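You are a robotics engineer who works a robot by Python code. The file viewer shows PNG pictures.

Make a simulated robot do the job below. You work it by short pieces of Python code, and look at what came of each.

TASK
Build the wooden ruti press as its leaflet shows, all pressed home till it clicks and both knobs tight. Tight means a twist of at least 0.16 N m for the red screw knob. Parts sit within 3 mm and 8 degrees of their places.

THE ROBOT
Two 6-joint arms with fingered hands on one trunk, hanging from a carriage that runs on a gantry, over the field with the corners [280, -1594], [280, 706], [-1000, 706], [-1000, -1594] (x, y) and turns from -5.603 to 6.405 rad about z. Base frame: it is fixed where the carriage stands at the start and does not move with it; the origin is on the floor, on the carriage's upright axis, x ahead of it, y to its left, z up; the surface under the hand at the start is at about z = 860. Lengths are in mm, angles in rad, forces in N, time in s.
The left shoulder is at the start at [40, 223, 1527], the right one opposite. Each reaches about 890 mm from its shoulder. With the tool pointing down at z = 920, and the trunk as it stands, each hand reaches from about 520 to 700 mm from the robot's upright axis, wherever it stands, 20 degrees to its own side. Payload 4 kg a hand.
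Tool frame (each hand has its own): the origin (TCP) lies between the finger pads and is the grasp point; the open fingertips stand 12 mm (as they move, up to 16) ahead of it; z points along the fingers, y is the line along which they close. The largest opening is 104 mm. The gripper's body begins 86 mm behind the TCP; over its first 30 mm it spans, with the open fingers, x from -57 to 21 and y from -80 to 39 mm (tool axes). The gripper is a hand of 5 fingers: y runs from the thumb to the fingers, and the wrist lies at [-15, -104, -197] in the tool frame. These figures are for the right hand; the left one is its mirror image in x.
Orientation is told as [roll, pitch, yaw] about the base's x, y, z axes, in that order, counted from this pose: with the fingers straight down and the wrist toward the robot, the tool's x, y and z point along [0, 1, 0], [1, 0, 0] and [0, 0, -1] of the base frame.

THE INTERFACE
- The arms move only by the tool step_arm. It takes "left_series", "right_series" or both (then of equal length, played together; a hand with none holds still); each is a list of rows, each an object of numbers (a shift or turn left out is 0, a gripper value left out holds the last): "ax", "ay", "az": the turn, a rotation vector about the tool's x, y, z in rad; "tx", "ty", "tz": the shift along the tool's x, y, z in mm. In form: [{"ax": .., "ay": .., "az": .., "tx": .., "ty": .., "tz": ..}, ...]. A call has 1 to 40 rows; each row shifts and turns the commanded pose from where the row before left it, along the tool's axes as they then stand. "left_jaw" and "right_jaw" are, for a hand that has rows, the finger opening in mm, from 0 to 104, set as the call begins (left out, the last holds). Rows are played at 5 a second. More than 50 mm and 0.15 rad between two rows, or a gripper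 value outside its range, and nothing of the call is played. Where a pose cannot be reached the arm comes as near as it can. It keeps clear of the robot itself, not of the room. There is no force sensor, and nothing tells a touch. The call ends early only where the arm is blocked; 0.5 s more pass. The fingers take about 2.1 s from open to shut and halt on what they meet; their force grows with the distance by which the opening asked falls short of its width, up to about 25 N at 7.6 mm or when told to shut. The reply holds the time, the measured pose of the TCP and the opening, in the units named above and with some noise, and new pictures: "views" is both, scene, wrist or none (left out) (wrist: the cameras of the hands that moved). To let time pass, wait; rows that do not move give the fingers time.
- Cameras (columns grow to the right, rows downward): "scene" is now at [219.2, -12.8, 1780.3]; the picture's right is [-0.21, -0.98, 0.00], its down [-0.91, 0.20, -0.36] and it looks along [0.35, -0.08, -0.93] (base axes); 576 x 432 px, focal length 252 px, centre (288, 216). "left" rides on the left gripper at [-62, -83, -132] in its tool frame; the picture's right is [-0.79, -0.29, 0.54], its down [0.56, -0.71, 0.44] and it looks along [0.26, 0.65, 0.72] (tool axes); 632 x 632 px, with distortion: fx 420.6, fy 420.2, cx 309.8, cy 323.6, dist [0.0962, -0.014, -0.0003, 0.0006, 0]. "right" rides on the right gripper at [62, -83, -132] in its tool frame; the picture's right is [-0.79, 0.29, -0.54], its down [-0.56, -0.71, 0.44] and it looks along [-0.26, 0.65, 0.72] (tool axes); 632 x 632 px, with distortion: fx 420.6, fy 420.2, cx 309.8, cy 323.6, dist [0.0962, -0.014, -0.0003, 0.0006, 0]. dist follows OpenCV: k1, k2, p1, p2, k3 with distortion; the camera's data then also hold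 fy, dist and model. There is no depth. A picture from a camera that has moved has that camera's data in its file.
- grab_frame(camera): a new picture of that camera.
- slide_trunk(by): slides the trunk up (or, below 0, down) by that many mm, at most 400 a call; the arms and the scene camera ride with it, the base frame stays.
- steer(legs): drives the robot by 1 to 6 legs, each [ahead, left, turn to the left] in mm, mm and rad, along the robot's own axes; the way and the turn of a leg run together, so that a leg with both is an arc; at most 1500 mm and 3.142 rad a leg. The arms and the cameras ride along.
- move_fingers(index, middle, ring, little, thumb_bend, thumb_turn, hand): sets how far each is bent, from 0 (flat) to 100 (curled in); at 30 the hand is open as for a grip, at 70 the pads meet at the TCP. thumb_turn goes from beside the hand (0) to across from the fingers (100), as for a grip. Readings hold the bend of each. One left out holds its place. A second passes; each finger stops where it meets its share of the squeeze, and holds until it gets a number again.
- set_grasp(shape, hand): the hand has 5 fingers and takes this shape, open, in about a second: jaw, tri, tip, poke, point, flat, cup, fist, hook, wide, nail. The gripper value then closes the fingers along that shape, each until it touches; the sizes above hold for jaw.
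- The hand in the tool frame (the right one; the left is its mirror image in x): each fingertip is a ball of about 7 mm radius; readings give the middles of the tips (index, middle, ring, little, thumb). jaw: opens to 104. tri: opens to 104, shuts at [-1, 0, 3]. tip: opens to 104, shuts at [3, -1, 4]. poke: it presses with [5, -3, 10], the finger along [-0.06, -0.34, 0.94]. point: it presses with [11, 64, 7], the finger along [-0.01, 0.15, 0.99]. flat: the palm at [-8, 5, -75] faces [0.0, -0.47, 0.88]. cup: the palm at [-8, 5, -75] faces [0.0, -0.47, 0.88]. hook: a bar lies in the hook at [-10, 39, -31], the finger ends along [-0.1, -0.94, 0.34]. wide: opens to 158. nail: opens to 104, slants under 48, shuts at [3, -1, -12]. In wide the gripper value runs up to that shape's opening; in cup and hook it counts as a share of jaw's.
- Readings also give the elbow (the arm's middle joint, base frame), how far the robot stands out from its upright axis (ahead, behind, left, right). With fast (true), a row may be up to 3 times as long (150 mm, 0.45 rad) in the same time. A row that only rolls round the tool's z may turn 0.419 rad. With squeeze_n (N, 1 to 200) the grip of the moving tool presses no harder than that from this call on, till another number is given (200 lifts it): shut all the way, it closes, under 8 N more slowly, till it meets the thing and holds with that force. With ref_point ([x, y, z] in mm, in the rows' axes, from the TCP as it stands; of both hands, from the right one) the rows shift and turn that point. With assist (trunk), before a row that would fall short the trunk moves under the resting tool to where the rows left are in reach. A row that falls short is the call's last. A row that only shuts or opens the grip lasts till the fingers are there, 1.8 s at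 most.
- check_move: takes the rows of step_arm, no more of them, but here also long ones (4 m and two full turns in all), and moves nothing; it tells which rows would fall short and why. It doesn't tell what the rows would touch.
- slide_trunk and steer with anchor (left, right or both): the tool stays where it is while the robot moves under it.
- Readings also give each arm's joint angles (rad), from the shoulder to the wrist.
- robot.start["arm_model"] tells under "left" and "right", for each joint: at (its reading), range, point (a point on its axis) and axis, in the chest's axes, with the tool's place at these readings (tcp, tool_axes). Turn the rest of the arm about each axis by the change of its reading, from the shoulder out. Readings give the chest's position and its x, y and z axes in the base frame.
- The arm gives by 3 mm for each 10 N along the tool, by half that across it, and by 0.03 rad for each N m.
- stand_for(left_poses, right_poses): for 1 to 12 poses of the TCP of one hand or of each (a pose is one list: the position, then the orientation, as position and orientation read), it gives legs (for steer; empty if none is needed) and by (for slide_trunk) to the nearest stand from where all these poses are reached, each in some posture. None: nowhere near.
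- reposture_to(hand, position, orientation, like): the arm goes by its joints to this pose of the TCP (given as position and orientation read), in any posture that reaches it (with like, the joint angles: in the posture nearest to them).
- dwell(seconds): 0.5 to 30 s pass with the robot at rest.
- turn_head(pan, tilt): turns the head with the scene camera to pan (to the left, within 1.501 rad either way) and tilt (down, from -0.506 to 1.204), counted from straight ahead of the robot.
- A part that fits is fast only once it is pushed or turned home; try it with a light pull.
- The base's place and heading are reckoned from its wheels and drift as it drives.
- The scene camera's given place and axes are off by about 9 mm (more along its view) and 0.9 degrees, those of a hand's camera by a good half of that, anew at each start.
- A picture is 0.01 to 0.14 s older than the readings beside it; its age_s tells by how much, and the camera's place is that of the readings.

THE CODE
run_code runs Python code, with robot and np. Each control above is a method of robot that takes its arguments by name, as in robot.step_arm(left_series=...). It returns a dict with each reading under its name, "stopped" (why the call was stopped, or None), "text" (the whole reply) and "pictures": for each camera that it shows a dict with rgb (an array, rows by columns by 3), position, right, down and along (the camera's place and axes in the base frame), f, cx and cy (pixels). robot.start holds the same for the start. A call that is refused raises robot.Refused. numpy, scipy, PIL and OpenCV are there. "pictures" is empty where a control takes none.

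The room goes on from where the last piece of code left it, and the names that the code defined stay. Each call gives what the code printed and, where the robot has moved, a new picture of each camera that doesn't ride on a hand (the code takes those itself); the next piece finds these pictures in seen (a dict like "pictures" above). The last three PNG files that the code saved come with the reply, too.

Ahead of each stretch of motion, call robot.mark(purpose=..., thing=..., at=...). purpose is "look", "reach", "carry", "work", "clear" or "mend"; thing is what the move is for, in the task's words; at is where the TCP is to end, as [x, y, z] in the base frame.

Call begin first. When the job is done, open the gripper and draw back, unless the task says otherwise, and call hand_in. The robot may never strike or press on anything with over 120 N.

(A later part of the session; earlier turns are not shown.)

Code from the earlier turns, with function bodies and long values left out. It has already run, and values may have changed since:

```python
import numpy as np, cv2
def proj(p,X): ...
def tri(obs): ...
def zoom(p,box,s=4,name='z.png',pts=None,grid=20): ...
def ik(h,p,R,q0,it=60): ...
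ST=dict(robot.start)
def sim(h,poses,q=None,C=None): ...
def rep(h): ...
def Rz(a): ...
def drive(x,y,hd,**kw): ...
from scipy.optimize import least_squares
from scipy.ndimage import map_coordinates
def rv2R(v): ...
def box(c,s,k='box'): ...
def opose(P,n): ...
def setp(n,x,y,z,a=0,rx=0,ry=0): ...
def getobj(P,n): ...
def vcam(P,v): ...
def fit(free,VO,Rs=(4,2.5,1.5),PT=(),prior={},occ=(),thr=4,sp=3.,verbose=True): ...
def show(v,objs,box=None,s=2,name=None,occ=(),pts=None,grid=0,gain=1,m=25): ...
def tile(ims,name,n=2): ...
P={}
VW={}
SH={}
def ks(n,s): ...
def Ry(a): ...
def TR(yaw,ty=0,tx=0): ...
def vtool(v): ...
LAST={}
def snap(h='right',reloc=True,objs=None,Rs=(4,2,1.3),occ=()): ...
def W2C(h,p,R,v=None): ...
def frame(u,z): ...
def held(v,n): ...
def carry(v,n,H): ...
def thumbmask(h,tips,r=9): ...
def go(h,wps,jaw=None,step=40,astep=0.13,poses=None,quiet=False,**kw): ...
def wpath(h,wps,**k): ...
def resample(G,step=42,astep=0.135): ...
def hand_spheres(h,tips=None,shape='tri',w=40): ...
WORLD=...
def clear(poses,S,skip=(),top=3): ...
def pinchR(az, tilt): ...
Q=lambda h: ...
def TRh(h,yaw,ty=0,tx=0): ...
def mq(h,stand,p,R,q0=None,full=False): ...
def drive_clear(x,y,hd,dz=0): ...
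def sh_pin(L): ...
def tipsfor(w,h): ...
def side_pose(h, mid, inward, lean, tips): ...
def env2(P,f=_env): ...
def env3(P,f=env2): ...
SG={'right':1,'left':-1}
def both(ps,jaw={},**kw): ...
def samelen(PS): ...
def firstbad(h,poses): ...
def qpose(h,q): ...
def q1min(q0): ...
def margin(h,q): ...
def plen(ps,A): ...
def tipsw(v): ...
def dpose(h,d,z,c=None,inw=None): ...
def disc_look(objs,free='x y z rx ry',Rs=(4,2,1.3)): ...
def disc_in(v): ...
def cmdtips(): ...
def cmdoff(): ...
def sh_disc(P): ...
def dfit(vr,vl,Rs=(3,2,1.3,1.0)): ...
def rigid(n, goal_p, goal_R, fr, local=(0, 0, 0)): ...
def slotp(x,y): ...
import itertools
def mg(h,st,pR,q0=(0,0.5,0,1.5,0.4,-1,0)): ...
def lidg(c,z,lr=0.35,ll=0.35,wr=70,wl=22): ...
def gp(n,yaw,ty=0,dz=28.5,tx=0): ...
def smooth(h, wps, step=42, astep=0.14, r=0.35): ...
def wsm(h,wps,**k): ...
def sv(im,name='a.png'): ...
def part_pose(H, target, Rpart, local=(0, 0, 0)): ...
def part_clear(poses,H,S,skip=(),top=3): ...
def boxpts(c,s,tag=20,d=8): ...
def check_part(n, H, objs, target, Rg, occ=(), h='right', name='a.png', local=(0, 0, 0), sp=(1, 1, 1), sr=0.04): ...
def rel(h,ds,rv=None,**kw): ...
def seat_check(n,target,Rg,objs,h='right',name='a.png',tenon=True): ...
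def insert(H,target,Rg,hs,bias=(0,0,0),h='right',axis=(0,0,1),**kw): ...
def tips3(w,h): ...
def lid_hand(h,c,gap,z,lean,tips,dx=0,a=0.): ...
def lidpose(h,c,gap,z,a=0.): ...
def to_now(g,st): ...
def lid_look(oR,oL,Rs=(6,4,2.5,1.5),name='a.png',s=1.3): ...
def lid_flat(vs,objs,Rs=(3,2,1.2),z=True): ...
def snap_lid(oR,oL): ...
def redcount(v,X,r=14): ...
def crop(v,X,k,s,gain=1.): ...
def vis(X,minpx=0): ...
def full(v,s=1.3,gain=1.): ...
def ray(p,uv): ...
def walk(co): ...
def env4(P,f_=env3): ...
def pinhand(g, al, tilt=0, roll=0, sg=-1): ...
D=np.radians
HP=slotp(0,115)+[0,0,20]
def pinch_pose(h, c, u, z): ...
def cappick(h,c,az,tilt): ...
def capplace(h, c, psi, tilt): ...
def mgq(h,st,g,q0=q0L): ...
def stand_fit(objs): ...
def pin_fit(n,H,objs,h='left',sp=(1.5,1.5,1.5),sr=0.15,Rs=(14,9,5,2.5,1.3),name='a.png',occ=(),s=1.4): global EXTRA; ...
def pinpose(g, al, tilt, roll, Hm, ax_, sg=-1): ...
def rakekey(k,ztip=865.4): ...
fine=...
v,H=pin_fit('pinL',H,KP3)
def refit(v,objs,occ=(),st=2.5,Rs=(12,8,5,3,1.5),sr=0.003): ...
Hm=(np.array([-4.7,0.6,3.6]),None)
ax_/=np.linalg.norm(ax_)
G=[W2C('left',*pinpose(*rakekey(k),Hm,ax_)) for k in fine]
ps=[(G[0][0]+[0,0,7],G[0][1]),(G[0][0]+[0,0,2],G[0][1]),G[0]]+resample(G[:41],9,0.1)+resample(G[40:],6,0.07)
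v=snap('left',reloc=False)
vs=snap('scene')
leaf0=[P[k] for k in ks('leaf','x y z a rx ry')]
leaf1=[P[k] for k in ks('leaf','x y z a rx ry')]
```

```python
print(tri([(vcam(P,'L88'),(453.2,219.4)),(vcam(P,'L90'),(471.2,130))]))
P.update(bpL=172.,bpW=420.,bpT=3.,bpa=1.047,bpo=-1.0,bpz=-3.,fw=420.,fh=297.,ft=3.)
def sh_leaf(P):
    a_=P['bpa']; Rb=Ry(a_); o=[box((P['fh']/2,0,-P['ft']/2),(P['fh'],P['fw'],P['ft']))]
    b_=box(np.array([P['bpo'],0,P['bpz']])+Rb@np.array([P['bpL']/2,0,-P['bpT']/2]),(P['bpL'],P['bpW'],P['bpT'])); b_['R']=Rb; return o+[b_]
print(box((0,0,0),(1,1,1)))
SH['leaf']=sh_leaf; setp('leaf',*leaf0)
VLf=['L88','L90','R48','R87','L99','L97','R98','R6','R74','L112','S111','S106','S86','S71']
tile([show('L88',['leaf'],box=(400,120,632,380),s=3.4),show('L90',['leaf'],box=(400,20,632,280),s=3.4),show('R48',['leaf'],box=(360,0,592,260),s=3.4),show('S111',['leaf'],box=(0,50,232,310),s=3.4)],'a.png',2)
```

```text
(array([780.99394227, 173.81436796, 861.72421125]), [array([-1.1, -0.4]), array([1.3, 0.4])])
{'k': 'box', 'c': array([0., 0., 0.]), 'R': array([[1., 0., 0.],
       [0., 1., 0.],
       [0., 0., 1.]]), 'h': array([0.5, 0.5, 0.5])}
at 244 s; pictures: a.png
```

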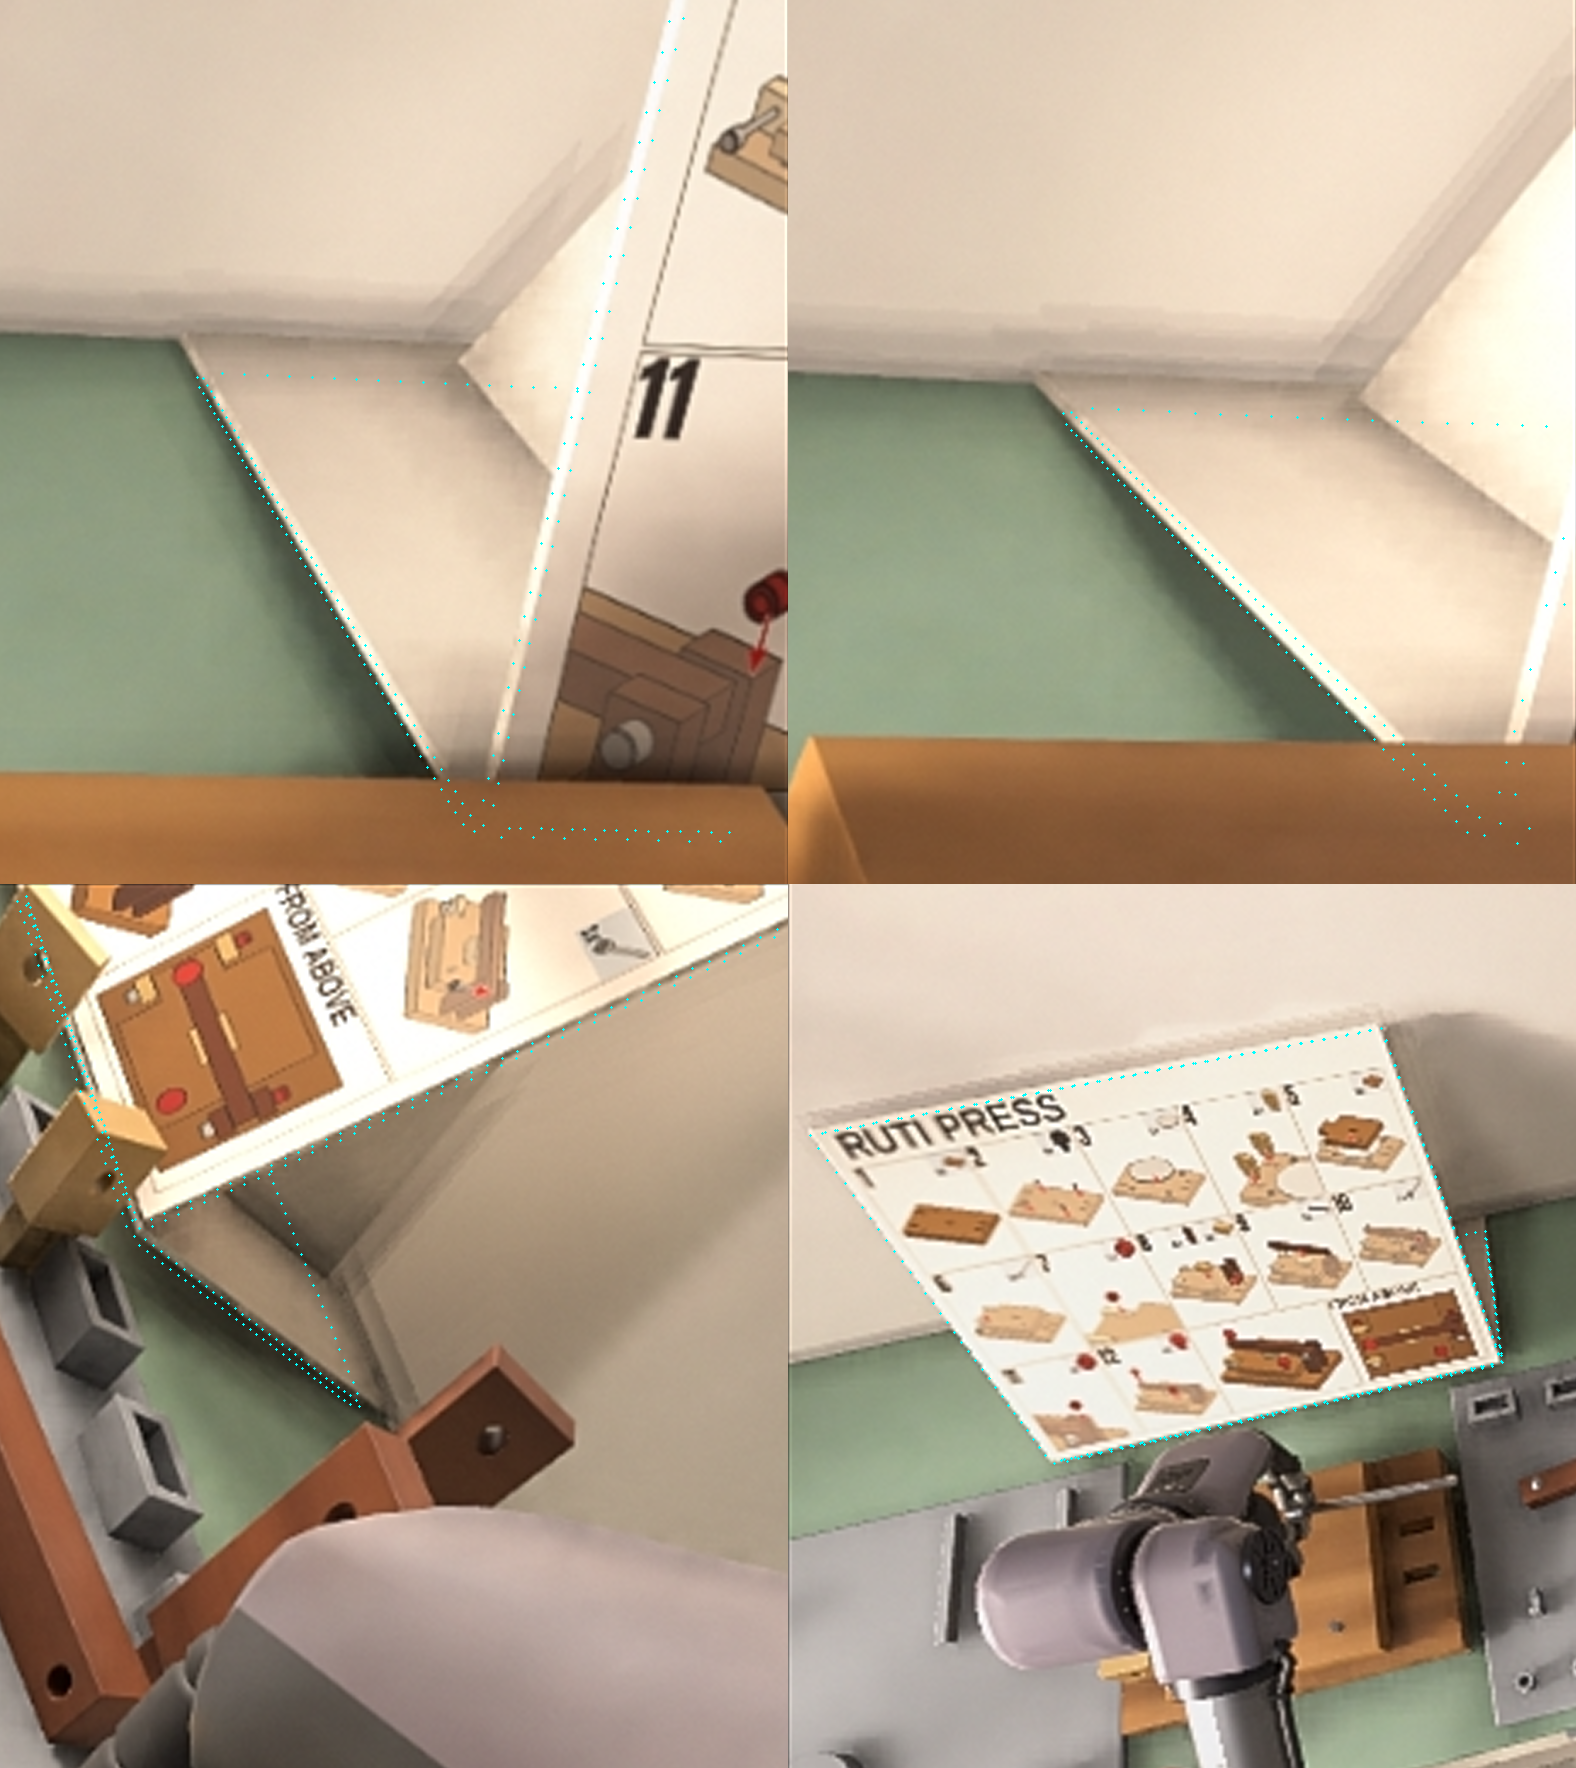

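```python
P['bpL']=190.; P['fh']=303.; P['fw']=421.
fit(ks('leaf','x y z a rx ry')+['bpL','bpW','bpT','bpa','bpo','bpz','fw','fh','ft'],{w:['leaf'] for w in VLf},Rs=(3,2,1.3),sp=3,occ=['lid','base','cheek1','post1','post2','cheek2'],prior={'bpT':(3,0.5),'ft':(3,0.5),'bpo':(-1,1.5),'bpz':(-3,1.5),'bpa':(1.047,0.03),'bpL':(190,5)})
leaf0=[P[k] for k in ks('leaf','x y z a rx ry')]
def plate(pr=True):
    q=getobj(P,'leaf')[1]; C=np.array([q['c']+q['R']@(q['h']*[sx,sy,-1]) for sx in(-1,1) for sy in(1,-1)])
    if pr: print('underside corners FL FR RL RR',C.round(1).tolist())
    return q,C
q_,C_=plate()
n_=q_['R'][:,2]; print('underside at cap',C_[0][2]-((644-C_[0][0])*n_[0]+(26-C_[0][1])*n_[1])/n_[2])
# texture of the sheet from old views
def sheet_uv(w,XY):
    p,R=opose(P,'leaf'); return proj(vcam(P,w),p+np.c_[XY,np.zeros(len(XY))]@R.T)
gx,gy=np.meshgrid(np.arange(0,303,0.5),np.arange(-210,210,0.5),indexing='ij'); XY=np.c_[gx.ravel(),gy.ravel()]
TEX={}
for w in('L113','L112','L95','R64','S111','L97'):
    uv=sheet_uv(w,XY).astype(np.float32).reshape(*gx.shape,2); TEX[w]=cv2.remap(VW[w]['pic']['rgb'],uv[...,0],uv[...,1],cv2.INTER_CUBIC)[::-1,::-1]
setp('leaf',*leaf1)
for w in('L114',vs):
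    uv=sheet_uv(w,XY).astype(np.float32).reshape(*gx.shape,2); TEX[w]=cv2.remap(VW[w]['pic']['rgb'],uv[...,0],uv[...,1],cv2.INTER_CUBIC)[::-1,::-1]
tile([np.ascontiguousarray(TEX[w]) for w in('L95','L113','L114',vs)],'a.png',2)
```

```text
edges {'R74': (35, 0.44), 'R6': (9, 0.23), 'S111': (232, 0.17), 'L112': (46, 0.43), 'L90': (116, 0.15), 'S106': (184, 0.19), 'L99': (203, 0.27), 'S86': (204, 0.2), 'R98': (165, 0.13), 'R87': (58, 0.17), 'S71': (219, 0.24), 'R48': (217, 0.18), 'L88': (198, 0.19), 'L97': (203, 0.17)} pts 
leaf.x=588.60(0.11)  leaf.y=-36.18(0.05)  leaf.z=883.99(0.09)  leaf.a=-0.0078(0.0003)  leaf.rx=-0.0076(0.0004)  leaf.ry=-0.9370(0.0010)  bpL=192.20(0.51)  bpW=419.74(0.38)  bpT=0.06(0.06)  bpa=1.05(0.00)  bpo=-0.08(0.06)  bpz=-5.22(0.35)  fw=419.96(0.10)  fh=302.14(0.13)  ft=3.13(0.14)
underside corners FL FR RL RR [[594.4, 173.7, 880.7], [591.1, -246.1, 880.8], [785.4, 172.1, 858.7], [782.0, -247.6, 858.8]]
underside at cap 874.9245312820017
at 244 s; pictures: a.png
```

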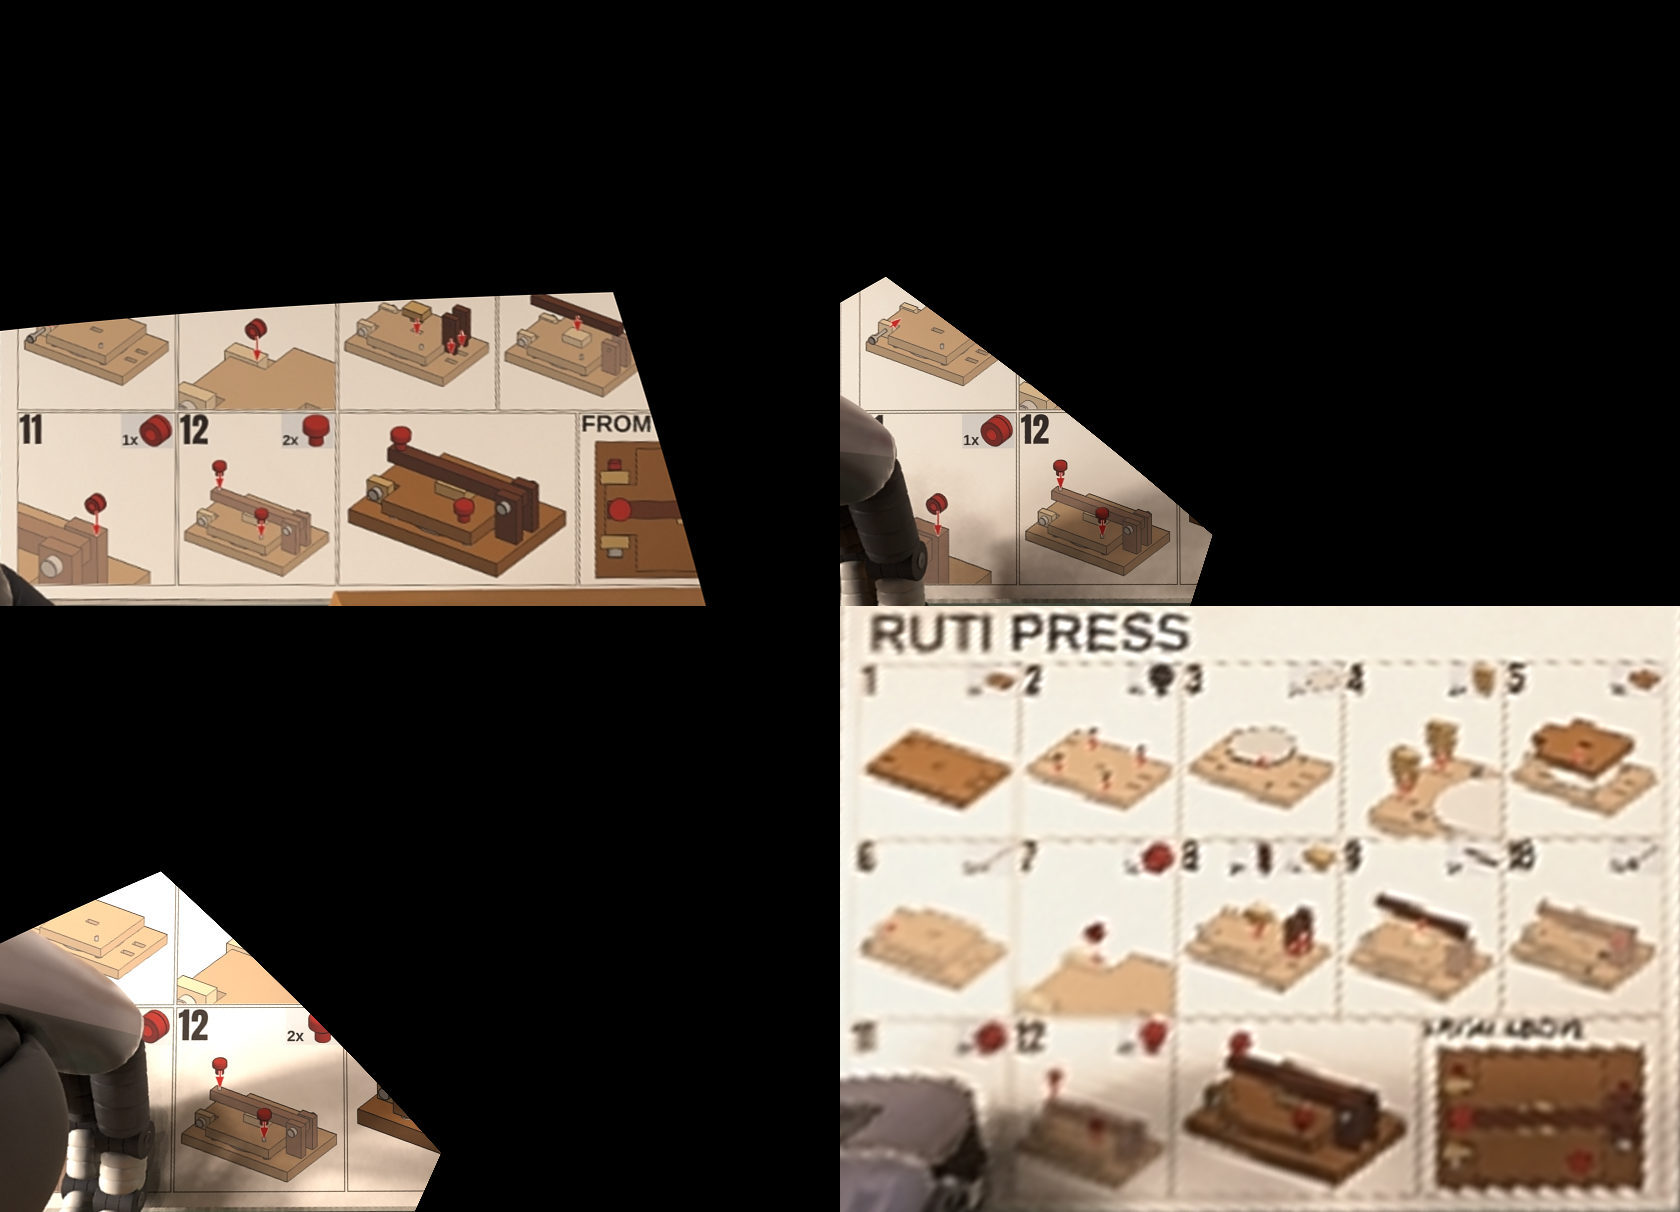

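```python
from scipy.ndimage import gaussian_filter
def hp(w,s1,s2):
    g=np.log(VW[w]['pic']['rgb'].astype(float).mean(2)+8); return gaussian_filter(g,s1)-gaussian_filter(g,s2)
def samp(img,uv): return map_coordinates(img,[uv[:,1],uv[:,0]],order=1,mode='nearest')
def inside(w,uv,mask=None):
    Hh,Ww=VW[w]['pic']['rgb'].shape[:2]; ok=(uv[:,0]>8)&(uv[:,0]<Ww-8)&(uv[:,1]>8)&(uv[:,1]<Hh-8)
    m=VW[w]['mask'] if mask is None else mask
    if m is not None: ok&=m[np.clip(uv[:,1],0,Hh-1).astype(int),np.clip(uv[:,0],0,Ww-1).astype(int)]==0
    return ok
KL=ks('leaf','x y z a rx ry')
def leaf_align(pairs,x0,scales=(3,1.5,0.8)):
    gx,gy=np.meshgrid(np.arange(8,295,1.3),np.arange(-203,204,1.3)); XY=np.c_[gx.ravel(),gy.ravel()]; x=np.array(x0,float)
    for sc in scales:
        data=[]
        for w0,w1,wt,m1 in pairs:
            setp('leaf',*leaf0); u0=sheet_uv(w0,XY); setp('leaf',*x); u1=sheet_uv(w1,XY); ok=inside(w0,u0)&inside(w1,u1,m1)
            k0=np.linalg.norm(u0[ok][1:]-u0[ok][:-1],axis=1); k1=np.linalg.norm(u1[ok][1:]-u1[ok][:-1],axis=1); r=np.median(k1)/np.median(k0)
            data.append((XY[ok],samp(hp(w0,sc,sc*3),u0[ok]),hp(w1,sc*r,sc*r*3),w1,wt))
        def res(x):
            setp('leaf',*x); return np.concatenate([wt*(samp(I,sheet_uv(w1,X))-t) for X,t,I,w1,wt in data])
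        s_=least_squares(res,x,x_scale=[1,1,1,.003,.003,.003],diff_step=None,jac='3-point',loss='soft_l1',f_scale=0.05); x=s_.x
        print(sc,x.round(4),round(np.sqrt(np.mean(s_.fun**2)),4),[len(d[0]) for d in data])
    setp('leaf',*x); return x.tolist()
mS=np.zeros((432,576),np.uint8); mS[196:,25:122]=1
leaf1=leaf_align([('L95','L114',1,None),('S111',vs,1,mS)],leaf1)
q_,C_=plate()
tile([show(vs,['leaf'],box=(0,80,290,300),s=2.9),show(v,['leaf'],s=1.01)],'b.png',2)
```

```text
3 [ 5.793436e+02 -6.654250e+01  8.814394e+02  2.390000e-02  1.120000e-02
 -9.625000e-01] 0.0446 [8131, 64559]
1.5 [ 5.803243e+02 -6.630370e+01  8.806295e+02  2.810000e-02  2.080000e-02
 -9.648000e-01] 0.0278 [7481, 64340]
0.8 [ 5.802666e+02 -6.634590e+01  8.806371e+02  2.870000e-02  2.200000e-02
 -9.638000e-01] 0.0273 [7500, 64324]
underside corners FL FR RL RR [[579.0, 143.5, 876.5], [590.0, -276.0, 878.5], [770.4, 148.5, 859.7], [781.4, -271.1, 861.7]]
at 244 s; pictures: b.png
```

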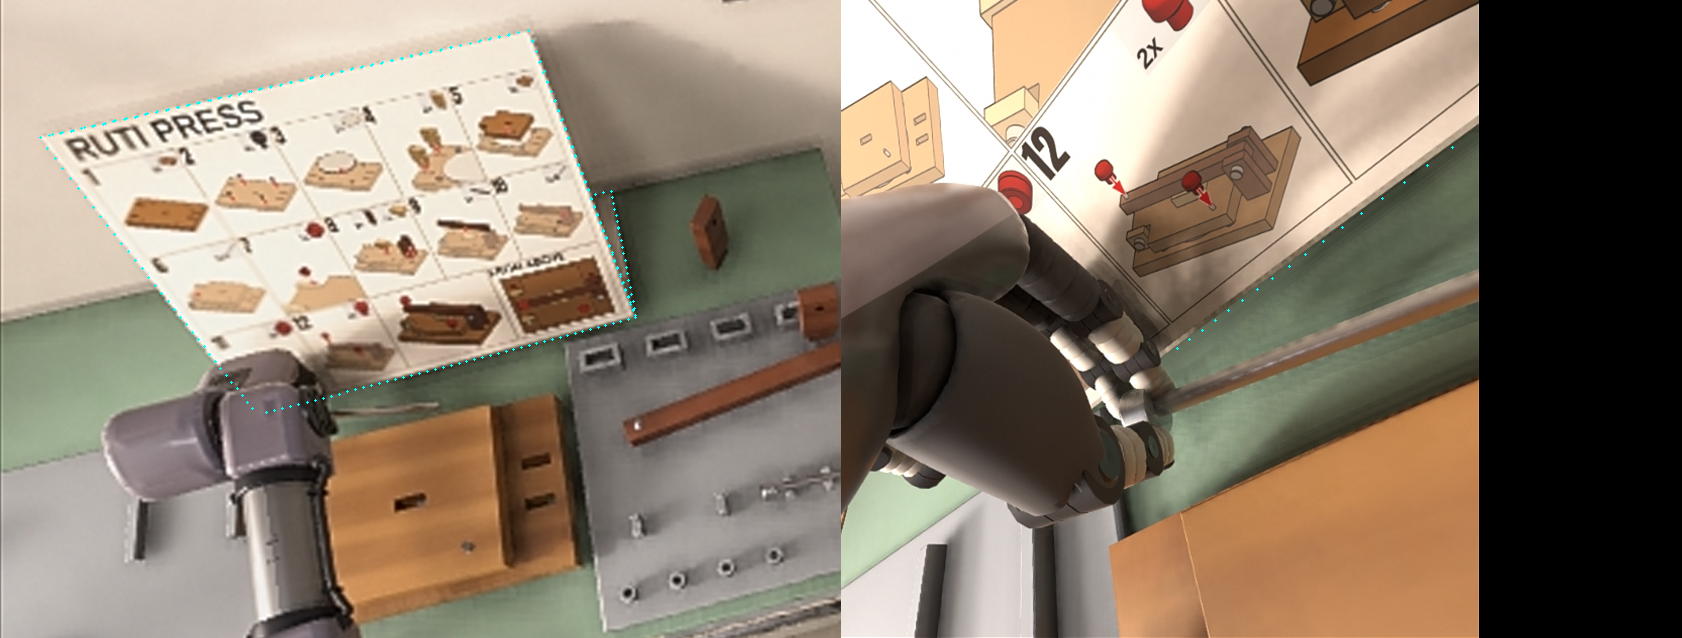

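```python
def env5(P,f_=env4):
    o=f_(P); o[12]=box((675,-36,700),(1,1,1)); o[1]=box((813,0,1100),(60,2000,800)); o[0]=box((509,-30,840),(548,1020,40)); return o
SH['env']=env5; P['bpT']=2.0; P['bpz']=-3.6
v='L114'; pt,Rt=vtool(v)
a2=np.array([0.98,0.19,-0.04]); a2/=np.linalg.norm(a2); w_=np.cross(H[1][:,2],a2); H2=(np.array([-4.5,-1.5,3.5]),rv2R(w_)@H[1])
carry(v,'pinL',H2); m0=VW[v]['mask']; VW[v]['mask']=thumbmask('left',VW[v]['tips']); VW[vs]['mask']=None
mS2=np.zeros((432,576),np.uint8); mS2[:,:116]=1; VW[vs]['mask']=mS2
fit(ks('pinL','x y z rx ry'),{v:['pinL']},Rs=(14,9,5,2.5,1.3),sp=1.5,prior={'pinL.x':(P['pinL.x'],1.5),'pinL.y':(P['pinL.y'],1.5),'pinL.z':(P['pinL.z'],1.5)})
fit(ks('pinL','x y z rx ry'),{v:['pinL'],vs:['pinL']},Rs=(2,1.3),sp=1.5,prior={'pinL.x':(P['pinL.x'],1.5),'pinL.y':(P['pinL.y'],1.5),'pinL.z':(P['pinL.z'],1.5)})
H=held(v,'pinL'); p,R=opose(P,'pinL'); print(H[0].round(2),H[1][:,2].round(3),'head',p.round(1),'tip',(p-R[:,2]*P['iL']).round(1))
tile([show(v,['pinL'],box=(240,230,632,480),s=2.4),show(vs,['pinL'],box=(100,195,180,246),s=11.8)],'a.png',1); VW[v]['mask']=m0
```

```text
edges {'L114': (156, 0.12)} pts 
pinL.x=551.47(0.42)  pinL.y=70.12(0.52)  pinL.z=889.82(0.62)  pinL.rx=-1.4138(0.0147)  pinL.ry=0.1479(0.0134)
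edges {'S115': (38, 0.46), 'L114': (158, 0.14)} pts 
pinL.x=551.72(0.39)  pinL.y=70.45(0.49)  pinL.z=889.47(0.58)  pinL.rx=-1.4244(0.0130)  pinL.ry=0.1578(0.0121)
[-3.42 -0.11  3.37] [0.976 0.219 0.007] head [551.7  70.5 889.5] tip [538.9 -45.  873.4]
at 244 s; pictures: a.png
```

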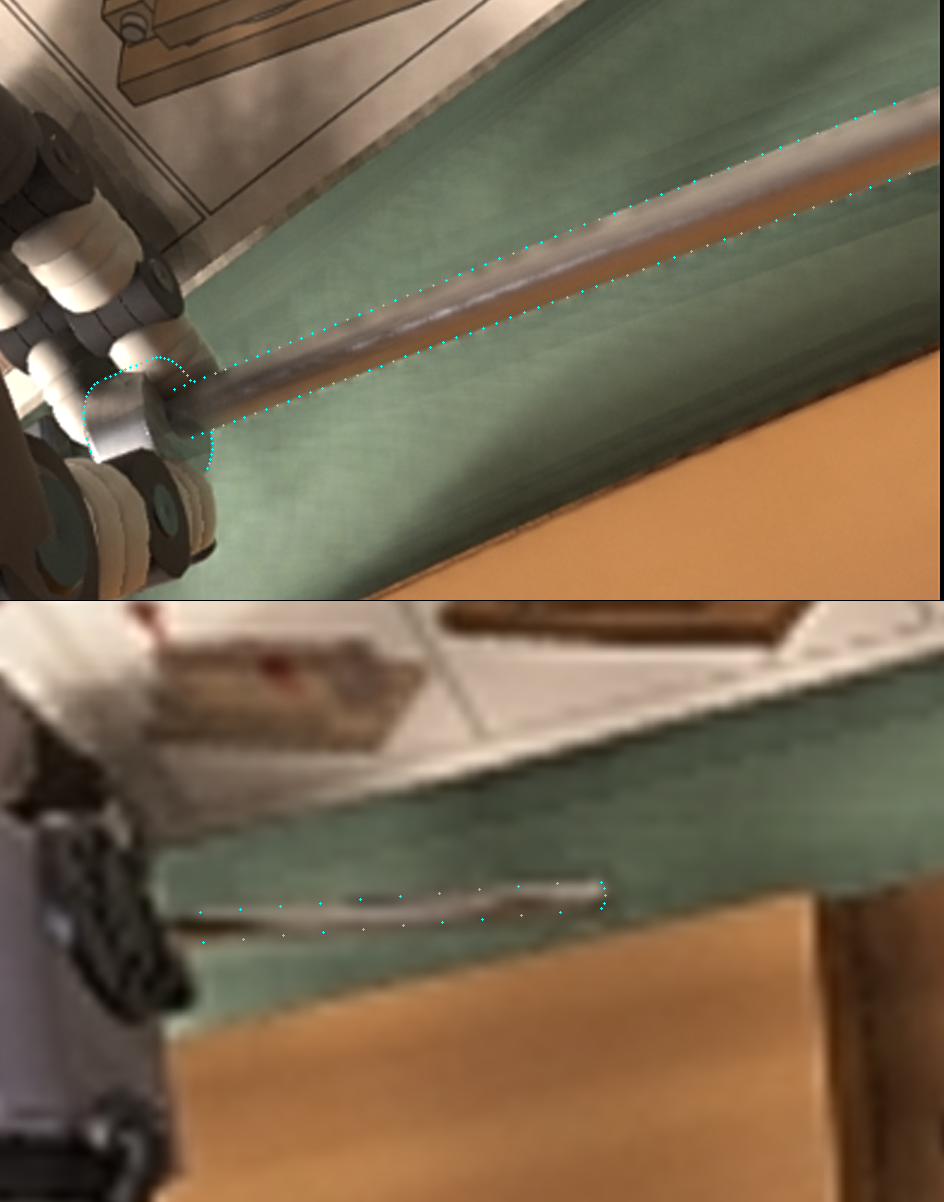

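```python
Hm=(H[0],None); ax_=H[1][:,2].copy()
pL,RL_=opose(P,'leaf'); nS=RL_[:,2]
def sheet_pose(hh,yy,gap,az,pitch):
    # right hand, three tips on the sheet; fingers heading az, pitched down by pitch, palm down
    z=np.array([np.cos(az)*np.cos(pitch),np.sin(az)*np.cos(pitch),-np.sin(pitch)]); R=frame([0,0,1],z); R=frame(np.array([0,0,1.])-z*z[2],z)
    T=np.array(ST['right_fingertips'])[[0,1,4]]; r_=np.array([7,7,8.5]); c_=pL+RL_@[hh,yy,0]
    p=c_-R@T.mean(0); d=((p+T@R.T-pL)@nS-r_); return p+nS*(gap-d.min()),R
K2={'B':pinpose((550,104,878),D(55),0.1,-0.1,Hm,ax_),'C':pinpose((552,51,878),D(45),0.1,-0.1,Hm,ax_),'E':pinpose((550,45,890),D(7),0.2,0,Hm,ax_),'I0':pinpose((236,HP[1],HP[2]),D(90),0,0.2,Hm,ax_),'I1':pinpose((335,HP[1],HP[2]),D(90),0,0.3,Hm,ax_)}
out=[]
for st in itertools.product((-50,10),(-420,-350),(0.15,0.3,0.45),(1380,)):
    ms=[mgq('left',st,K2[k_]) for k_ in K2]
    mr=[mgq('right',st,sheet_pose(230,-170,0,az,0.6)) for az in(0.1,0.5)]
    print(st,ms,mr)
```

```text
(-50, -420, 0.15, 1380) [(0.02, -0.82), (0.33, -0.94), (0.35, -0.88), (0.13, -1.88), (0.16, -1.85)] [(-0.03, -0.61), (-1.0, 0.0)]
(-50, -420, 0.3, 1380) [(-1.0, 0.0), (-1.0, 0.0), (0.25, -0.75), (0.18, -1.82), (0.24, -1.77)] [(0.0, -0.5), (-0.06, -0.09)]
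(-50, -420, 0.45, 1380) [(-1.0, 0.0), (-1.0, 0.0), (-1.0, 0.0), (0.14, -1.73), (0.19, -1.67)] [(0.08, -0.5), (-1.0, 0.0)]
(-50, -350, 0.15, 1380) [(0.31, -1.04), (0.2, -1.03), (0.2, -0.93), (0.08, -1.93), (0.1, -1.91)] [(-0.04, -0.35), (-0.07, -0.26)]
(-50, -350, 0.3, 1380) [(-1.0, 0.0), (0.14, -0.9), (0.11, -0.82), (0.13, -1.83), (0.14, -1.82)] [(0.04, -0.36), (0.02, -0.23)]
(-50, -350, 0.45, 1380) [(-1.0, 0.0), (-1.0, 0.0), (0.04, -0.66), (-0.04, -1.72), (0.02, -1.71)] [(0.12, -0.4), (0.13, -0.18)]
(10, -420, 0.15, 1380) [(0.37, -1.09), (0.26, -1.07), (0.31, -1.0), (0.15, -1.86), (0.11, -1.9)] [(-1.0, 0.0), (-1.0, 0.0)]
(10, -420, 0.3, 1380) [(0.28, -0.97), (0.17, -0.97), (0.19, -0.92), (0.16, -1.85), (0.16, -1.84)] [(-0.16, -0.44), (-1.0, 0.0)]
(10, -420, 0.45, 1380) [(-1.0, 0.0), (0.1, -0.85), (0.09, -0.81), (0.22, -1.77), (0.18, -1.75)] [(-0.08, -0.48), (-0.12, -0.12)]
(10, -350, 0.15, 1380) [(0.23, -1.18), (0.12, -1.12), (0.14, -1.03), (0.08, -1.93), (0.05, -1.96)] [(-1.0, 0.0), (-1.0, 0.0)]
(10, -350, 0.3, 1380) [(0.14, -1.07), (0.02, -1.03), (0.03, -0.94), (0.16, -1.85), (0.13, -1.88)] [(-0.12, -0.32), (-0.14, -0.31)]
(10, -350, 0.45, 1380) [(0.09, -0.95), (-0.05, -0.93), (-0.07, -0.85), (0.0, -1.75), (-0.01, -1.77)] [(-0.01, -0.4), (0.01, -0.24)]
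at 244 s; pictures: none, as the robot has not moved
```

```python
def qm(h,st,g,q0):
    c_=np.array([st[0],st[1],st[3]]); Rc_=Rz(st[2]); q,e,a=ik(h,Rc_.T@(g[0]-c_),Rc_.T@g[1],q0,50)
    return (round(float(margin(h,q)),2),round(float(q[5]),2)) if e<1 and a<0.01 else (-1.,0.)
qL0=np.array([0.4,0.3,0,1.2,0.1,-1.0,0.3]); qR0=np.array([0.7,-0.1,0,1.2,0.1,-0.7,0.0])
out=[]
for st in itertools.product((-170,-120,-70),(-300,-220,-140),(-0.2,0,0.2),(1380,)):
    ms=[qm('left',st,K2[k_],qL0) for k_ in('B','C','E')]; ml=min(m[0] for m in ms)
    if ml<0.05: continue
    mr=sorted([(qm('right',st,sheet_pose(hh,-185,0,az,pt_),qR0),hh,az,pt_) for hh in(170,240) for az in(-0.1,0.3) for pt_ in(0.6,1.0)],key=lambda t:-min(t[0][0],abs(t[0][1])-0.25))
    out.append((min(ml,mr[0][0][0]),st,ms,mr[:2]))
out.sort(key=lambda b:-b[0])
for o in out[:8]: print(o)
```

```text
(0.02, (-120, -140, -0.2, 1380), [(0.29, -1.32), (0.19, -1.26), (0.16, -1.08)], [((0.02, -0.38), 170, 0.3, 1.0), ((0.02, -0.26), 170, -0.1, 1.0)])
(0.02, (-70, -140, -0.2, 1380), [(0.19, -1.43), (0.09, -1.35), (0.07, -1.15)], [((0.02, -0.33), 240, 0.3, 0.6), ((0.0, -0.36), 170, 0.3, 0.6)])
(0.01, (-70, -220, 0, 1380), [(0.19, -1.25), (0.09, -1.19), (0.07, -1.03)], [((0.01, -0.38), 240, -0.1, 0.6), ((-0.02, -0.41), 170, -0.1, 0.6)])
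(-0.03, (-70, -300, 0, 1380), [(0.33, -1.18), (0.22, -1.14), (0.23, -1.01)], [((-0.03, -0.62), 240, -0.1, 0.6), ((-0.08, -0.64), 170, -0.1, 0.6)])
(-0.11, (-70, -220, -0.2, 1380), [(0.32, -1.39), (0.22, -1.32), (0.23, -1.15)], [((-0.11, -0.27), 170, 0.3, 0.6), ((-1.0, 0.0), 170, -0.1, 0.6)])
(-1.0, (-120, -300, -0.2, 1380), [(0.52, -1.18), (0.43, -1.17), (0.45, -1.04)], [((-1.0, 0.0), 170, -0.1, 0.6), ((-1.0, 0.0), 170, -0.1, 1.0)])
(-1.0, (-120, -220, -0.2, 1380), [(0.4, -1.27), (0.3, -1.23), (0.3, -1.08)], [((-1.0, 0.0), 170, -0.1, 0.6), ((-1.0, 0.0), 170, -0.1, 1.0)])
(-1.0, (-70, -300, -0.2, 1380), [(0.46, -1.33), (0.36, -1.28), (0.42, -1.12)], [((-1.0, 0.0), 170, -0.1, 0.6), ((-1.0, 0.0), 170, -0.1, 1.0)])
at 244 s; pictures: none, as the robot has not moved
```

```python
SR=hand_spheres('right',tips3(20,'right')); TRt=tips3(20,'right')
def sheet_touch(hh,yy,R,gap=0):
    p=pL+RL_@[hh,yy,0]-R@TRt[0]; X=p+SR[:,:3]@R.T; L_=(X-pL)@RL_
    d=L_[:,2]-SR[:,3]; on=(L_[:,0]<302+SR[:,3])&(L_[:,1]>-210-SR[:,3]); tipm=(SR[:,4]>=10)&(SR[:,2]>-2)
    d0=d[on&tipm].min(); rest=d[on&(SR[:,2]<-15)].min()-d0
    return (p+nS*(gap-d0),R),round(float(rest),1)
cands=[]
for yaw,ty,tx in itertools.product((-0.3,0,0.3,0.6),(0,0.3,0.6,0.9),(0.2,0.45,0.7)):
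    g,rest=sheet_touch(200,-185,TR(yaw,-ty,tx))
    if rest>3: cands.append((yaw,-ty,tx,g))
    g,rest=sheet_touch(200,-185,TR(yaw,ty,tx))
    if rest>3 and ty>0: cands.append((yaw,ty,tx,g))
print(len(cands))
for st in((-70,-300,0,1380),(-110,-260,-0.05,1380),(-120,-200,-0.15,1380),(-67,-387,-0.03,1380)):
    ms=[qm('left',st,K2[k_],qL0) for k_ in('B','C','E')]
    mr=sorted([(qm('right',st,c_[3],qR0),c_[:3]) for c_ in cands],key=lambda t:-min(t[0][0],abs(t[0][1])-0.25))
    print(st,ms,mr[:4])
```

```text
0
(-70, -300, 0, 1380) [(0.33, -1.18), (0.22, -1.14), (0.23, -1.01)] []
(-110, -260, -0.05, 1380) [(0.36, -1.13), (0.26, -1.11), (0.24, -0.98)] []
(-120, -200, -0.15, 1380) [(0.34, -1.24), (0.24, -1.2), (0.23, -1.05)] []
(-67, -387, -0.03, 1380) [(0.5, -1.08), (0.4, -1.09), (0.44, -0.98)] []
at 244 s; pictures: none, as the robot has not moved
```

```python
cands=[]
for yaw,ty,tx in itertools.product((-0.3,0,0.3,0.6),(-0.4,0,0.3,0.6,0.9),(-0.2,-0.45,-0.7)):
    g,rest=sheet_touch(200,-185,TR(yaw,ty,tx))
    if rest>3: cands.append((yaw,ty,tx,g))
print(len(cands))
for st in((-70,-300,0,1380),(-110,-260,-0.05,1380),(-120,-200,-0.15,1380),(-67,-387,-0.03,1380),(-70,-330,0.1,1380)):
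    ms=[qm('left',st,K2[k_],qL0) for k_ in('B','C','E')]
    mr=sorted([(qm('right',st,c_[3],qR0),c_[:3]) for c_ in cands],key=lambda t:-min(t[0][0],abs(t[0][1])-0.25))
    print(st,ms,mr[:4])
```

```text
47
(-70, -300, 0, 1380) [(0.33, -1.18), (0.22, -1.14), (0.23, -1.01)] [((0.1, -0.67), (0.6, 0.6, -0.7)), ((0.08, -0.84), (0.6, 0.3, -0.45)), ((0.04, -0.64), (0.6, 0.3, -0.7)), ((-0.0, -0.91), (0.6, 0, -0.2))]
(-110, -260, -0.05, 1380) [(0.36, -1.13), (0.26, -1.11), (0.24, -0.98)] [((0.18, -0.57), (0.6, 0.3, -0.7)), ((0.12, -0.52), (0.6, 0, -0.7)), ((0.11, -0.57), (0.3, 0.6, -0.45)), ((0.1, -0.36), (0.3, 0.9, -0.7))]
(-120, -200, -0.15, 1380) [(0.34, -1.24), (0.24, -1.2), (0.23, -1.05)] [((0.12, -0.41), (0.6, -0.4, -0.7)), ((0.13, -0.35), (0.3, 0.6, -0.7)), ((0.07, -0.32), (0, 0.9, -0.45)), ((0.06, -0.3), (0.3, 0.3, -0.7))]
(-67, -387, -0.03, 1380) [(0.5, -1.08), (0.4, -1.09), (0.44, -0.98)] [((-0.01, -0.49), (0.6, 0.6, -0.7)), ((-1.0, 0.0), (-0.3, -0.4, -0.45)), ((-1.0, 0.0), (-0.3, -0.4, -0.7)), ((-1.0, 0.0), (-0.3, 0, -0.2))]
(-70, -330, 0.1, 1380) [(0.33, -1.04), (0.22, -1.04), (0.22, -0.93)] [((0.11, -0.64), (0.6, 0.6, -0.7)), ((0.09, -0.85), (0.6, 0.3, -0.45)), ((0.05, -0.62), (0.6, 0.3, -0.7)), ((0.04, -0.96), (0.6, 0, -0.2))]
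at 244 s; pictures: none, as the robot has not moved
```

```python
cands=[]
for yaw,ty,tx in itertools.product((0.7,0.95),(0,0.3,0.6),(-0.6,-0.85)):
  for hh in(190,245):
    g,rest=sheet_touch(hh,-190,TR(yaw,ty,tx))
    if rest>3: cands.append((yaw,ty,tx,hh,g))
qI0=np.array([-0.3,0.7,0,1.9,0.3,-1.6,1.8])
for st in((-110,-260,-0.05,1380),(-110,-320,0,1380),(-120,-310,0.05,1380),(-90,-360,0.08,1380),(-120,-330,-0.05,1380)):
    ms=[qm('left',st,K2[k_],qL0) for k_ in('B','C','E')]+[qm('left',st,K2[k_],qI0) for k_ in('I0','I1')]
    mr=sorted([(qm('right',st,c_[4],qR0),c_[:4]) for c_ in cands],key=lambda t:-min(t[0][0],abs(t[0][1])-0.25))
    print(st,ms,mr[:3])
```

```text
(-110, -260, -0.05, 1380) [(0.36, -1.13), (0.26, -1.11), (0.24, -0.98), (-1.0, 0.0), (0.01, -1.99)] [((0.15, -0.64), (0.7, 0, -0.6, 190)), ((-1.0, 0.0), (0.7, 0, -0.6, 245)), ((-1.0, 0.0), (0.7, 0, -0.85, 190))]
(-110, -320, 0, 1380) [(-1.0, 0.0), (0.33, -1.01), (0.32, -0.92), (0.02, -1.99), (0.07, -1.94)] [((0.19, -0.53), (0.7, 0, -0.85, 190)), ((0.1, -0.56), (0.7, 0, -0.6, 190)), ((-1.0, 0.0), (0.7, 0, -0.6, 245))]
(-120, -310, 0.05, 1380) [(-1.0, 0.0), (-1.0, 0.0), (0.28, -0.85), (0.05, -1.96), (0.1, -1.9)] [((0.24, -0.53), (0.7, 0, -0.85, 190)), ((0.16, -0.59), (0.7, 0, -0.6, 190)), ((-1.0, 0.0), (0.7, 0, -0.6, 245))]
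(-90, -360, 0.08, 1380) [(-1.0, 0.0), (0.32, -0.96), (0.32, -0.88), (0.06, -1.94), (0.11, -1.9)] [((0.21, -0.52), (0.7, 0.6, -0.85, 245)), ((0.2, -0.7), (0.7, 0.6, -0.6, 190)), ((0.19, -0.77), (0.95, 0, -0.6, 190))]
(-120, -330, -0.05, 1380) [(-1.0, 0.0), (0.39, -1.01), (0.39, -0.92), (0.01, -2.0), (0.07, -1.94)] [((-1.0, 0.0), (0.7, 0, -0.6, 190)), ((-1.0, 0.0), (0.7, 0, -0.6, 245)), ((-1.0, 0.0), (0.7, 0, -0.85, 190))]
at 244 s; pictures: none, as the robot has not moved
```

```python
def qfull(h,st,g,q0):
    c_=np.array([st[0],st[1],st[3]]); Rc_=Rz(st[2]); q,e,a=ik(h,Rc_.T@(g[0]-c_),Rc_.T@g[1],q0,60)
    return q if e<1 and a<0.01 else None
def score(h,q): return -1 if q is None else min(margin(h,q),abs(q[5])-0.3,(q[3]-0.35)*0.6)
cands=[]
for yaw,ty,tx in itertools.product((0.6,0.8,1.0),(0,0.3),(-0.6,-0.85)):
    g,rest=sheet_touch(185,-190,TR(yaw,ty,tx))
    if rest>3: cands.append((yaw,ty,tx,(g[0]+[18,0,4],g[1])))
out=[]
for st in itertools.product((-90,-60),(-360,-310,-260),(-0.05,0.05,0.15),(1380,)):
    ml=min(score('left',qfull('left',st,K2[k_],qL0)) for k_ in('B','C','E'))
    if ml<0.05: continue
    mr=max((score('right',qfull('right',st,c_[3],qR0)),c_[:3]) for c_ in cands)
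    out.append((round(min(ml,mr[0]),2),st,round(ml,2),mr,[qm('left',st,K2[k_],qI0) for k_ in('I0','I1')]))
out.sort(key=lambda b:-b[0])
for o in out[:8]: print(o)
```

```text
(np.float64(0.19), (-60, -310, 0.05, 1380), np.float64(0.19), (np.float64(0.22148880351532999), (1.0, 0, -0.6)), [(0.03, -1.97), (0.03, -1.97)])
(np.float64(0.17), (-90, -260, -0.05, 1380), np.float64(0.17), (np.float64(0.18740152207293198), (0.6, 0.3, -0.85)), [(-1.0, 0.0), (-1.0, 0.0)])
(np.float64(0.17), (-60, -260, -0.05, 1380), np.float64(0.17), (np.float64(0.20389502251090164), (0.8, 0.3, -0.85)), [(0.0, -2.01), (-1.0, 0.0)])
(np.float64(0.14), (-60, -360, 0.05, 1380), np.float64(0.15), (np.float64(0.14478155729895065), (0.8, 0.3, -0.85)), [(0.05, -1.96), (0.07, -1.94)])
(np.float64(0.13), (-60, -310, -0.05, 1380), np.float64(0.26), (np.float64(0.13316713152137868), (0.8, 0.3, -0.85)), [(0.0, -2.01), (-1.0, 0.0)])
(np.float64(0.1), (-90, -310, -0.05, 1380), np.float64(0.15), (np.float64(0.0994675103091543), (0.6, 0, -0.85)), [(-1.0, 0.0), (0.02, -1.99)])
(np.float64(0.1), (-60, -260, 0.05, 1380), np.float64(0.1), (np.float64(0.28395790654810915), (0.8, 0.3, -0.85)), [(0.06, -1.94), (0.03, -1.98)])
(np.float64(0.09), (-60, -360, -0.05, 1380), np.float64(0.27), (np.float64(0.08565639473074702), (0.8, 0, -0.85)), [(0.07, -1.94), (0.05, -1.95)])
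at 244 s; pictures: none, as the robot has not moved
```

```python
st10=(-60,-310,0.05,1380)
robot.mark(purpose='mend',thing='red cap under the leaflet',at=[548,100,915])
SL=hand_spheres('left',ST['left_fingertips']); PINS=np.array([[*(Hm[0]-ax_*s),4,20] for s in np.arange(4,114,3)]+[[*(Hm[0]+ax_*6),10.2,21]])
g=pinpose((546,102,912),D(2),0.12,0,Hm,ax_); LAST['left']='L114'
ps=wpath('left',[(*g,14)]); print(clear(ps,SL),clear(ps,PINS,skip=['cap2']))
go('left',None,poses=ps)
drive(*st10[:3],anchor='left'); CUR='st10'
for k in ks(CUR,'x y a'): P.setdefault(k,0.)
vs=stand_fit(['knob1','knob2','lid','base','lever','trayR','post1','post2'])
for h in SG: rep(h)
```

```text
[(14.3, 'base', 14, 0), (15.9, 'leaf', 1, 0), (17.9, 'lid', 4, 0)] [(17.2, 'env0', 20, 0), (22.3, 'base', 20, 0), (23.0, 'leaf', 21, 0)]
left pos [543.8 100.2 914.5] ori [ 0.129 -0.023  0.256] d [ 0.5 -0.8 -0.3] da [-0.001  0.002 -0.004] w 10.2 t 245.0 chest [-67.2, -386.9, 1379.2]
None [-58.7, -311.0, 0.048] [-58.7, -307.8, 1380.2]
edges {'S116': (560, 0.26)} pts 
st10.x=-1.14(0.28)  st10.y=0.87(0.23)  st10.a=-0.0016(0.0009)
right pos [ 447.6 -618.5 1009.4] ori [ 0.002 -0.002  0.141] d [0. 0. 0.] da [0. 0. 0.] w 37.3 t 247.4 chest [-58.7, -307.8, 1380.2]
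left pos [544.9  99.1 913.2] ori [ 0.129 -0.026  0.256] d [0. 0. 0.] da [0. 0. 0.] w 10.2 t 247.4 chest [-58.7, -307.8, 1380.2]
at 247 s; pictures: scene
```

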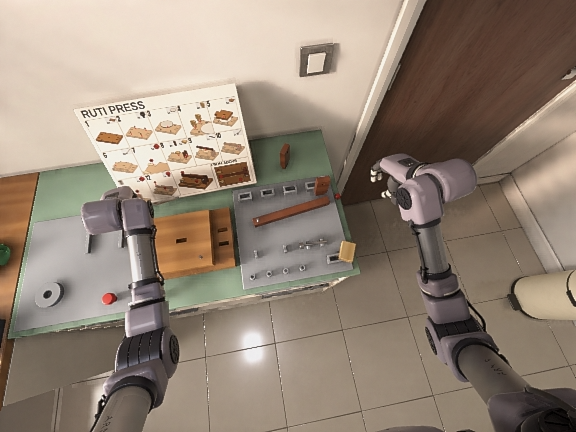

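```python
RT=TR(1.0,0,-0.6)
gT,rest=sheet_touch(185,-185,RT,15); print(gT[0].round(),rest)
pr=smooth('right',[([540,-400,1065],TR(0.6,0,-0.35)),(gT[0]+[-35,-25,15],TR(0.95,0,-0.56)),gT],step=40)
print(len(pr),sim('right',pr),clear(pr,hand_spheres('right',ST['right_fingertips'])),firstbad('right',pr))
```

```text
[ 660. -266. 1047.] 13.9
11 {'margin': np.float64(-0.0), 'err': np.float64(0.0), 'jump': np.float64(0.28), 'q': array([ 0.77, -0.18,  0.  ,  1.03,  0.87, -1.02, -1.05])} [(13.9, 'leaf', 11, 10), (63.0, 'post2', 10, 2), (76.2, 'env1', 3, 10)] (None, '')
at 247 s; pictures: scene
```

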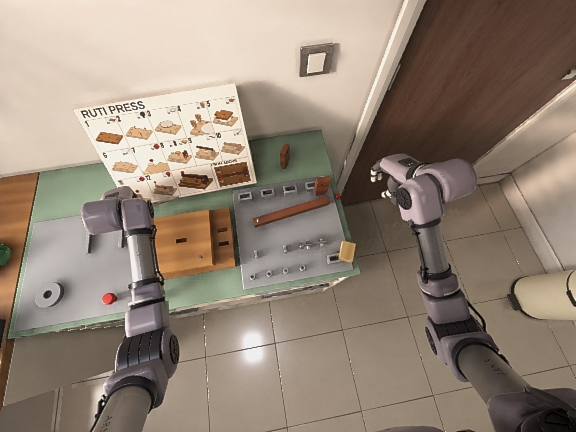

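```python
print(((gT[0]+TRt[[0,1,4]]@gT[1].T-pL)@RL_).round(1))
pr=smooth('right',[([560,-450,1062],TR(0.7,0,-0.4)),(gT[0]+[-25,-28,12],TR(0.97,0,-0.58)),gT],step=40)
print(len(pr),sim('right',pr),clear(pr,hand_spheres('right',ST['right_fingertips'])),firstbad('right',pr))
robot.mark(purpose='mend',thing='leaflet stand resting on the red cap',at=(gT[0]+[28,0,-5]).round().tolist())
go('right',None,poses=pr,jaw=20)
vr=snap('right',reloc=False); refit(vr,['base','lid','cheek1','cheek2'],Rs=(6,4,2,1.3),st=1.5,sr=0.002)
show(vr,['base','lid','cheek1','cheek2','leaf'],s=1.5,name='a.png')
```

```text
[[ 185.  -185.    33.5]
 [ 193.5 -195.    22.2]
 [ 164.1 -213.4   31.8]]
11 {'margin': np.float64(0.14), 'err': np.float64(0.1), 'jump': np.float64(0.24), 'q': array([ 0.77, -0.18,  0.  ,  1.03,  0.87, -1.02, -1.05])} [(13.9, 'leaf', 11, 10), (62.6, 'post2', 14, 3), (76.2, 'env1', 3, 10)] (None, '')
right pos [ 658.8 -264.4 1046. ] ori [ 0.004 -0.599  0.999] d [-1.7  1.6 -1. ] da [0.001 0.003 0.001] w 20.6 t 250.2 chest [-58.5, -307.4, 1380.2]
R117 tool [ 657.17 -265.11 1047.73] true-cmd [-3.28  0.85  0.75] [ 0.0021  0.0036 -0.0028] tips [[7.0, 17.7, 4.3], [-10.2, 17.4, 3.7], [0.2, -18.1, 3.0]]
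edges {} pts 
R117.t0=0.00(1.50)  R117.t1=0.00(1.50)  R117.t2=0.00(1.50)  R117.r0=0.0000(0.0020)  R117.r1=0.0000(0.0020)  R117.r2=0.0000(0.0020)
R117 tool [ 657.17 -265.11 1047.73] true-cmd [-3.28  0.85  0.75] [ 0.0021  0.0036 -0.0028] tips [[7.0, 17.7, 4.3], [-10.2, 17.4, 3.7], [0.2, -18.1, 3.0]]
at 250 s; pictures: scene, a.png
```

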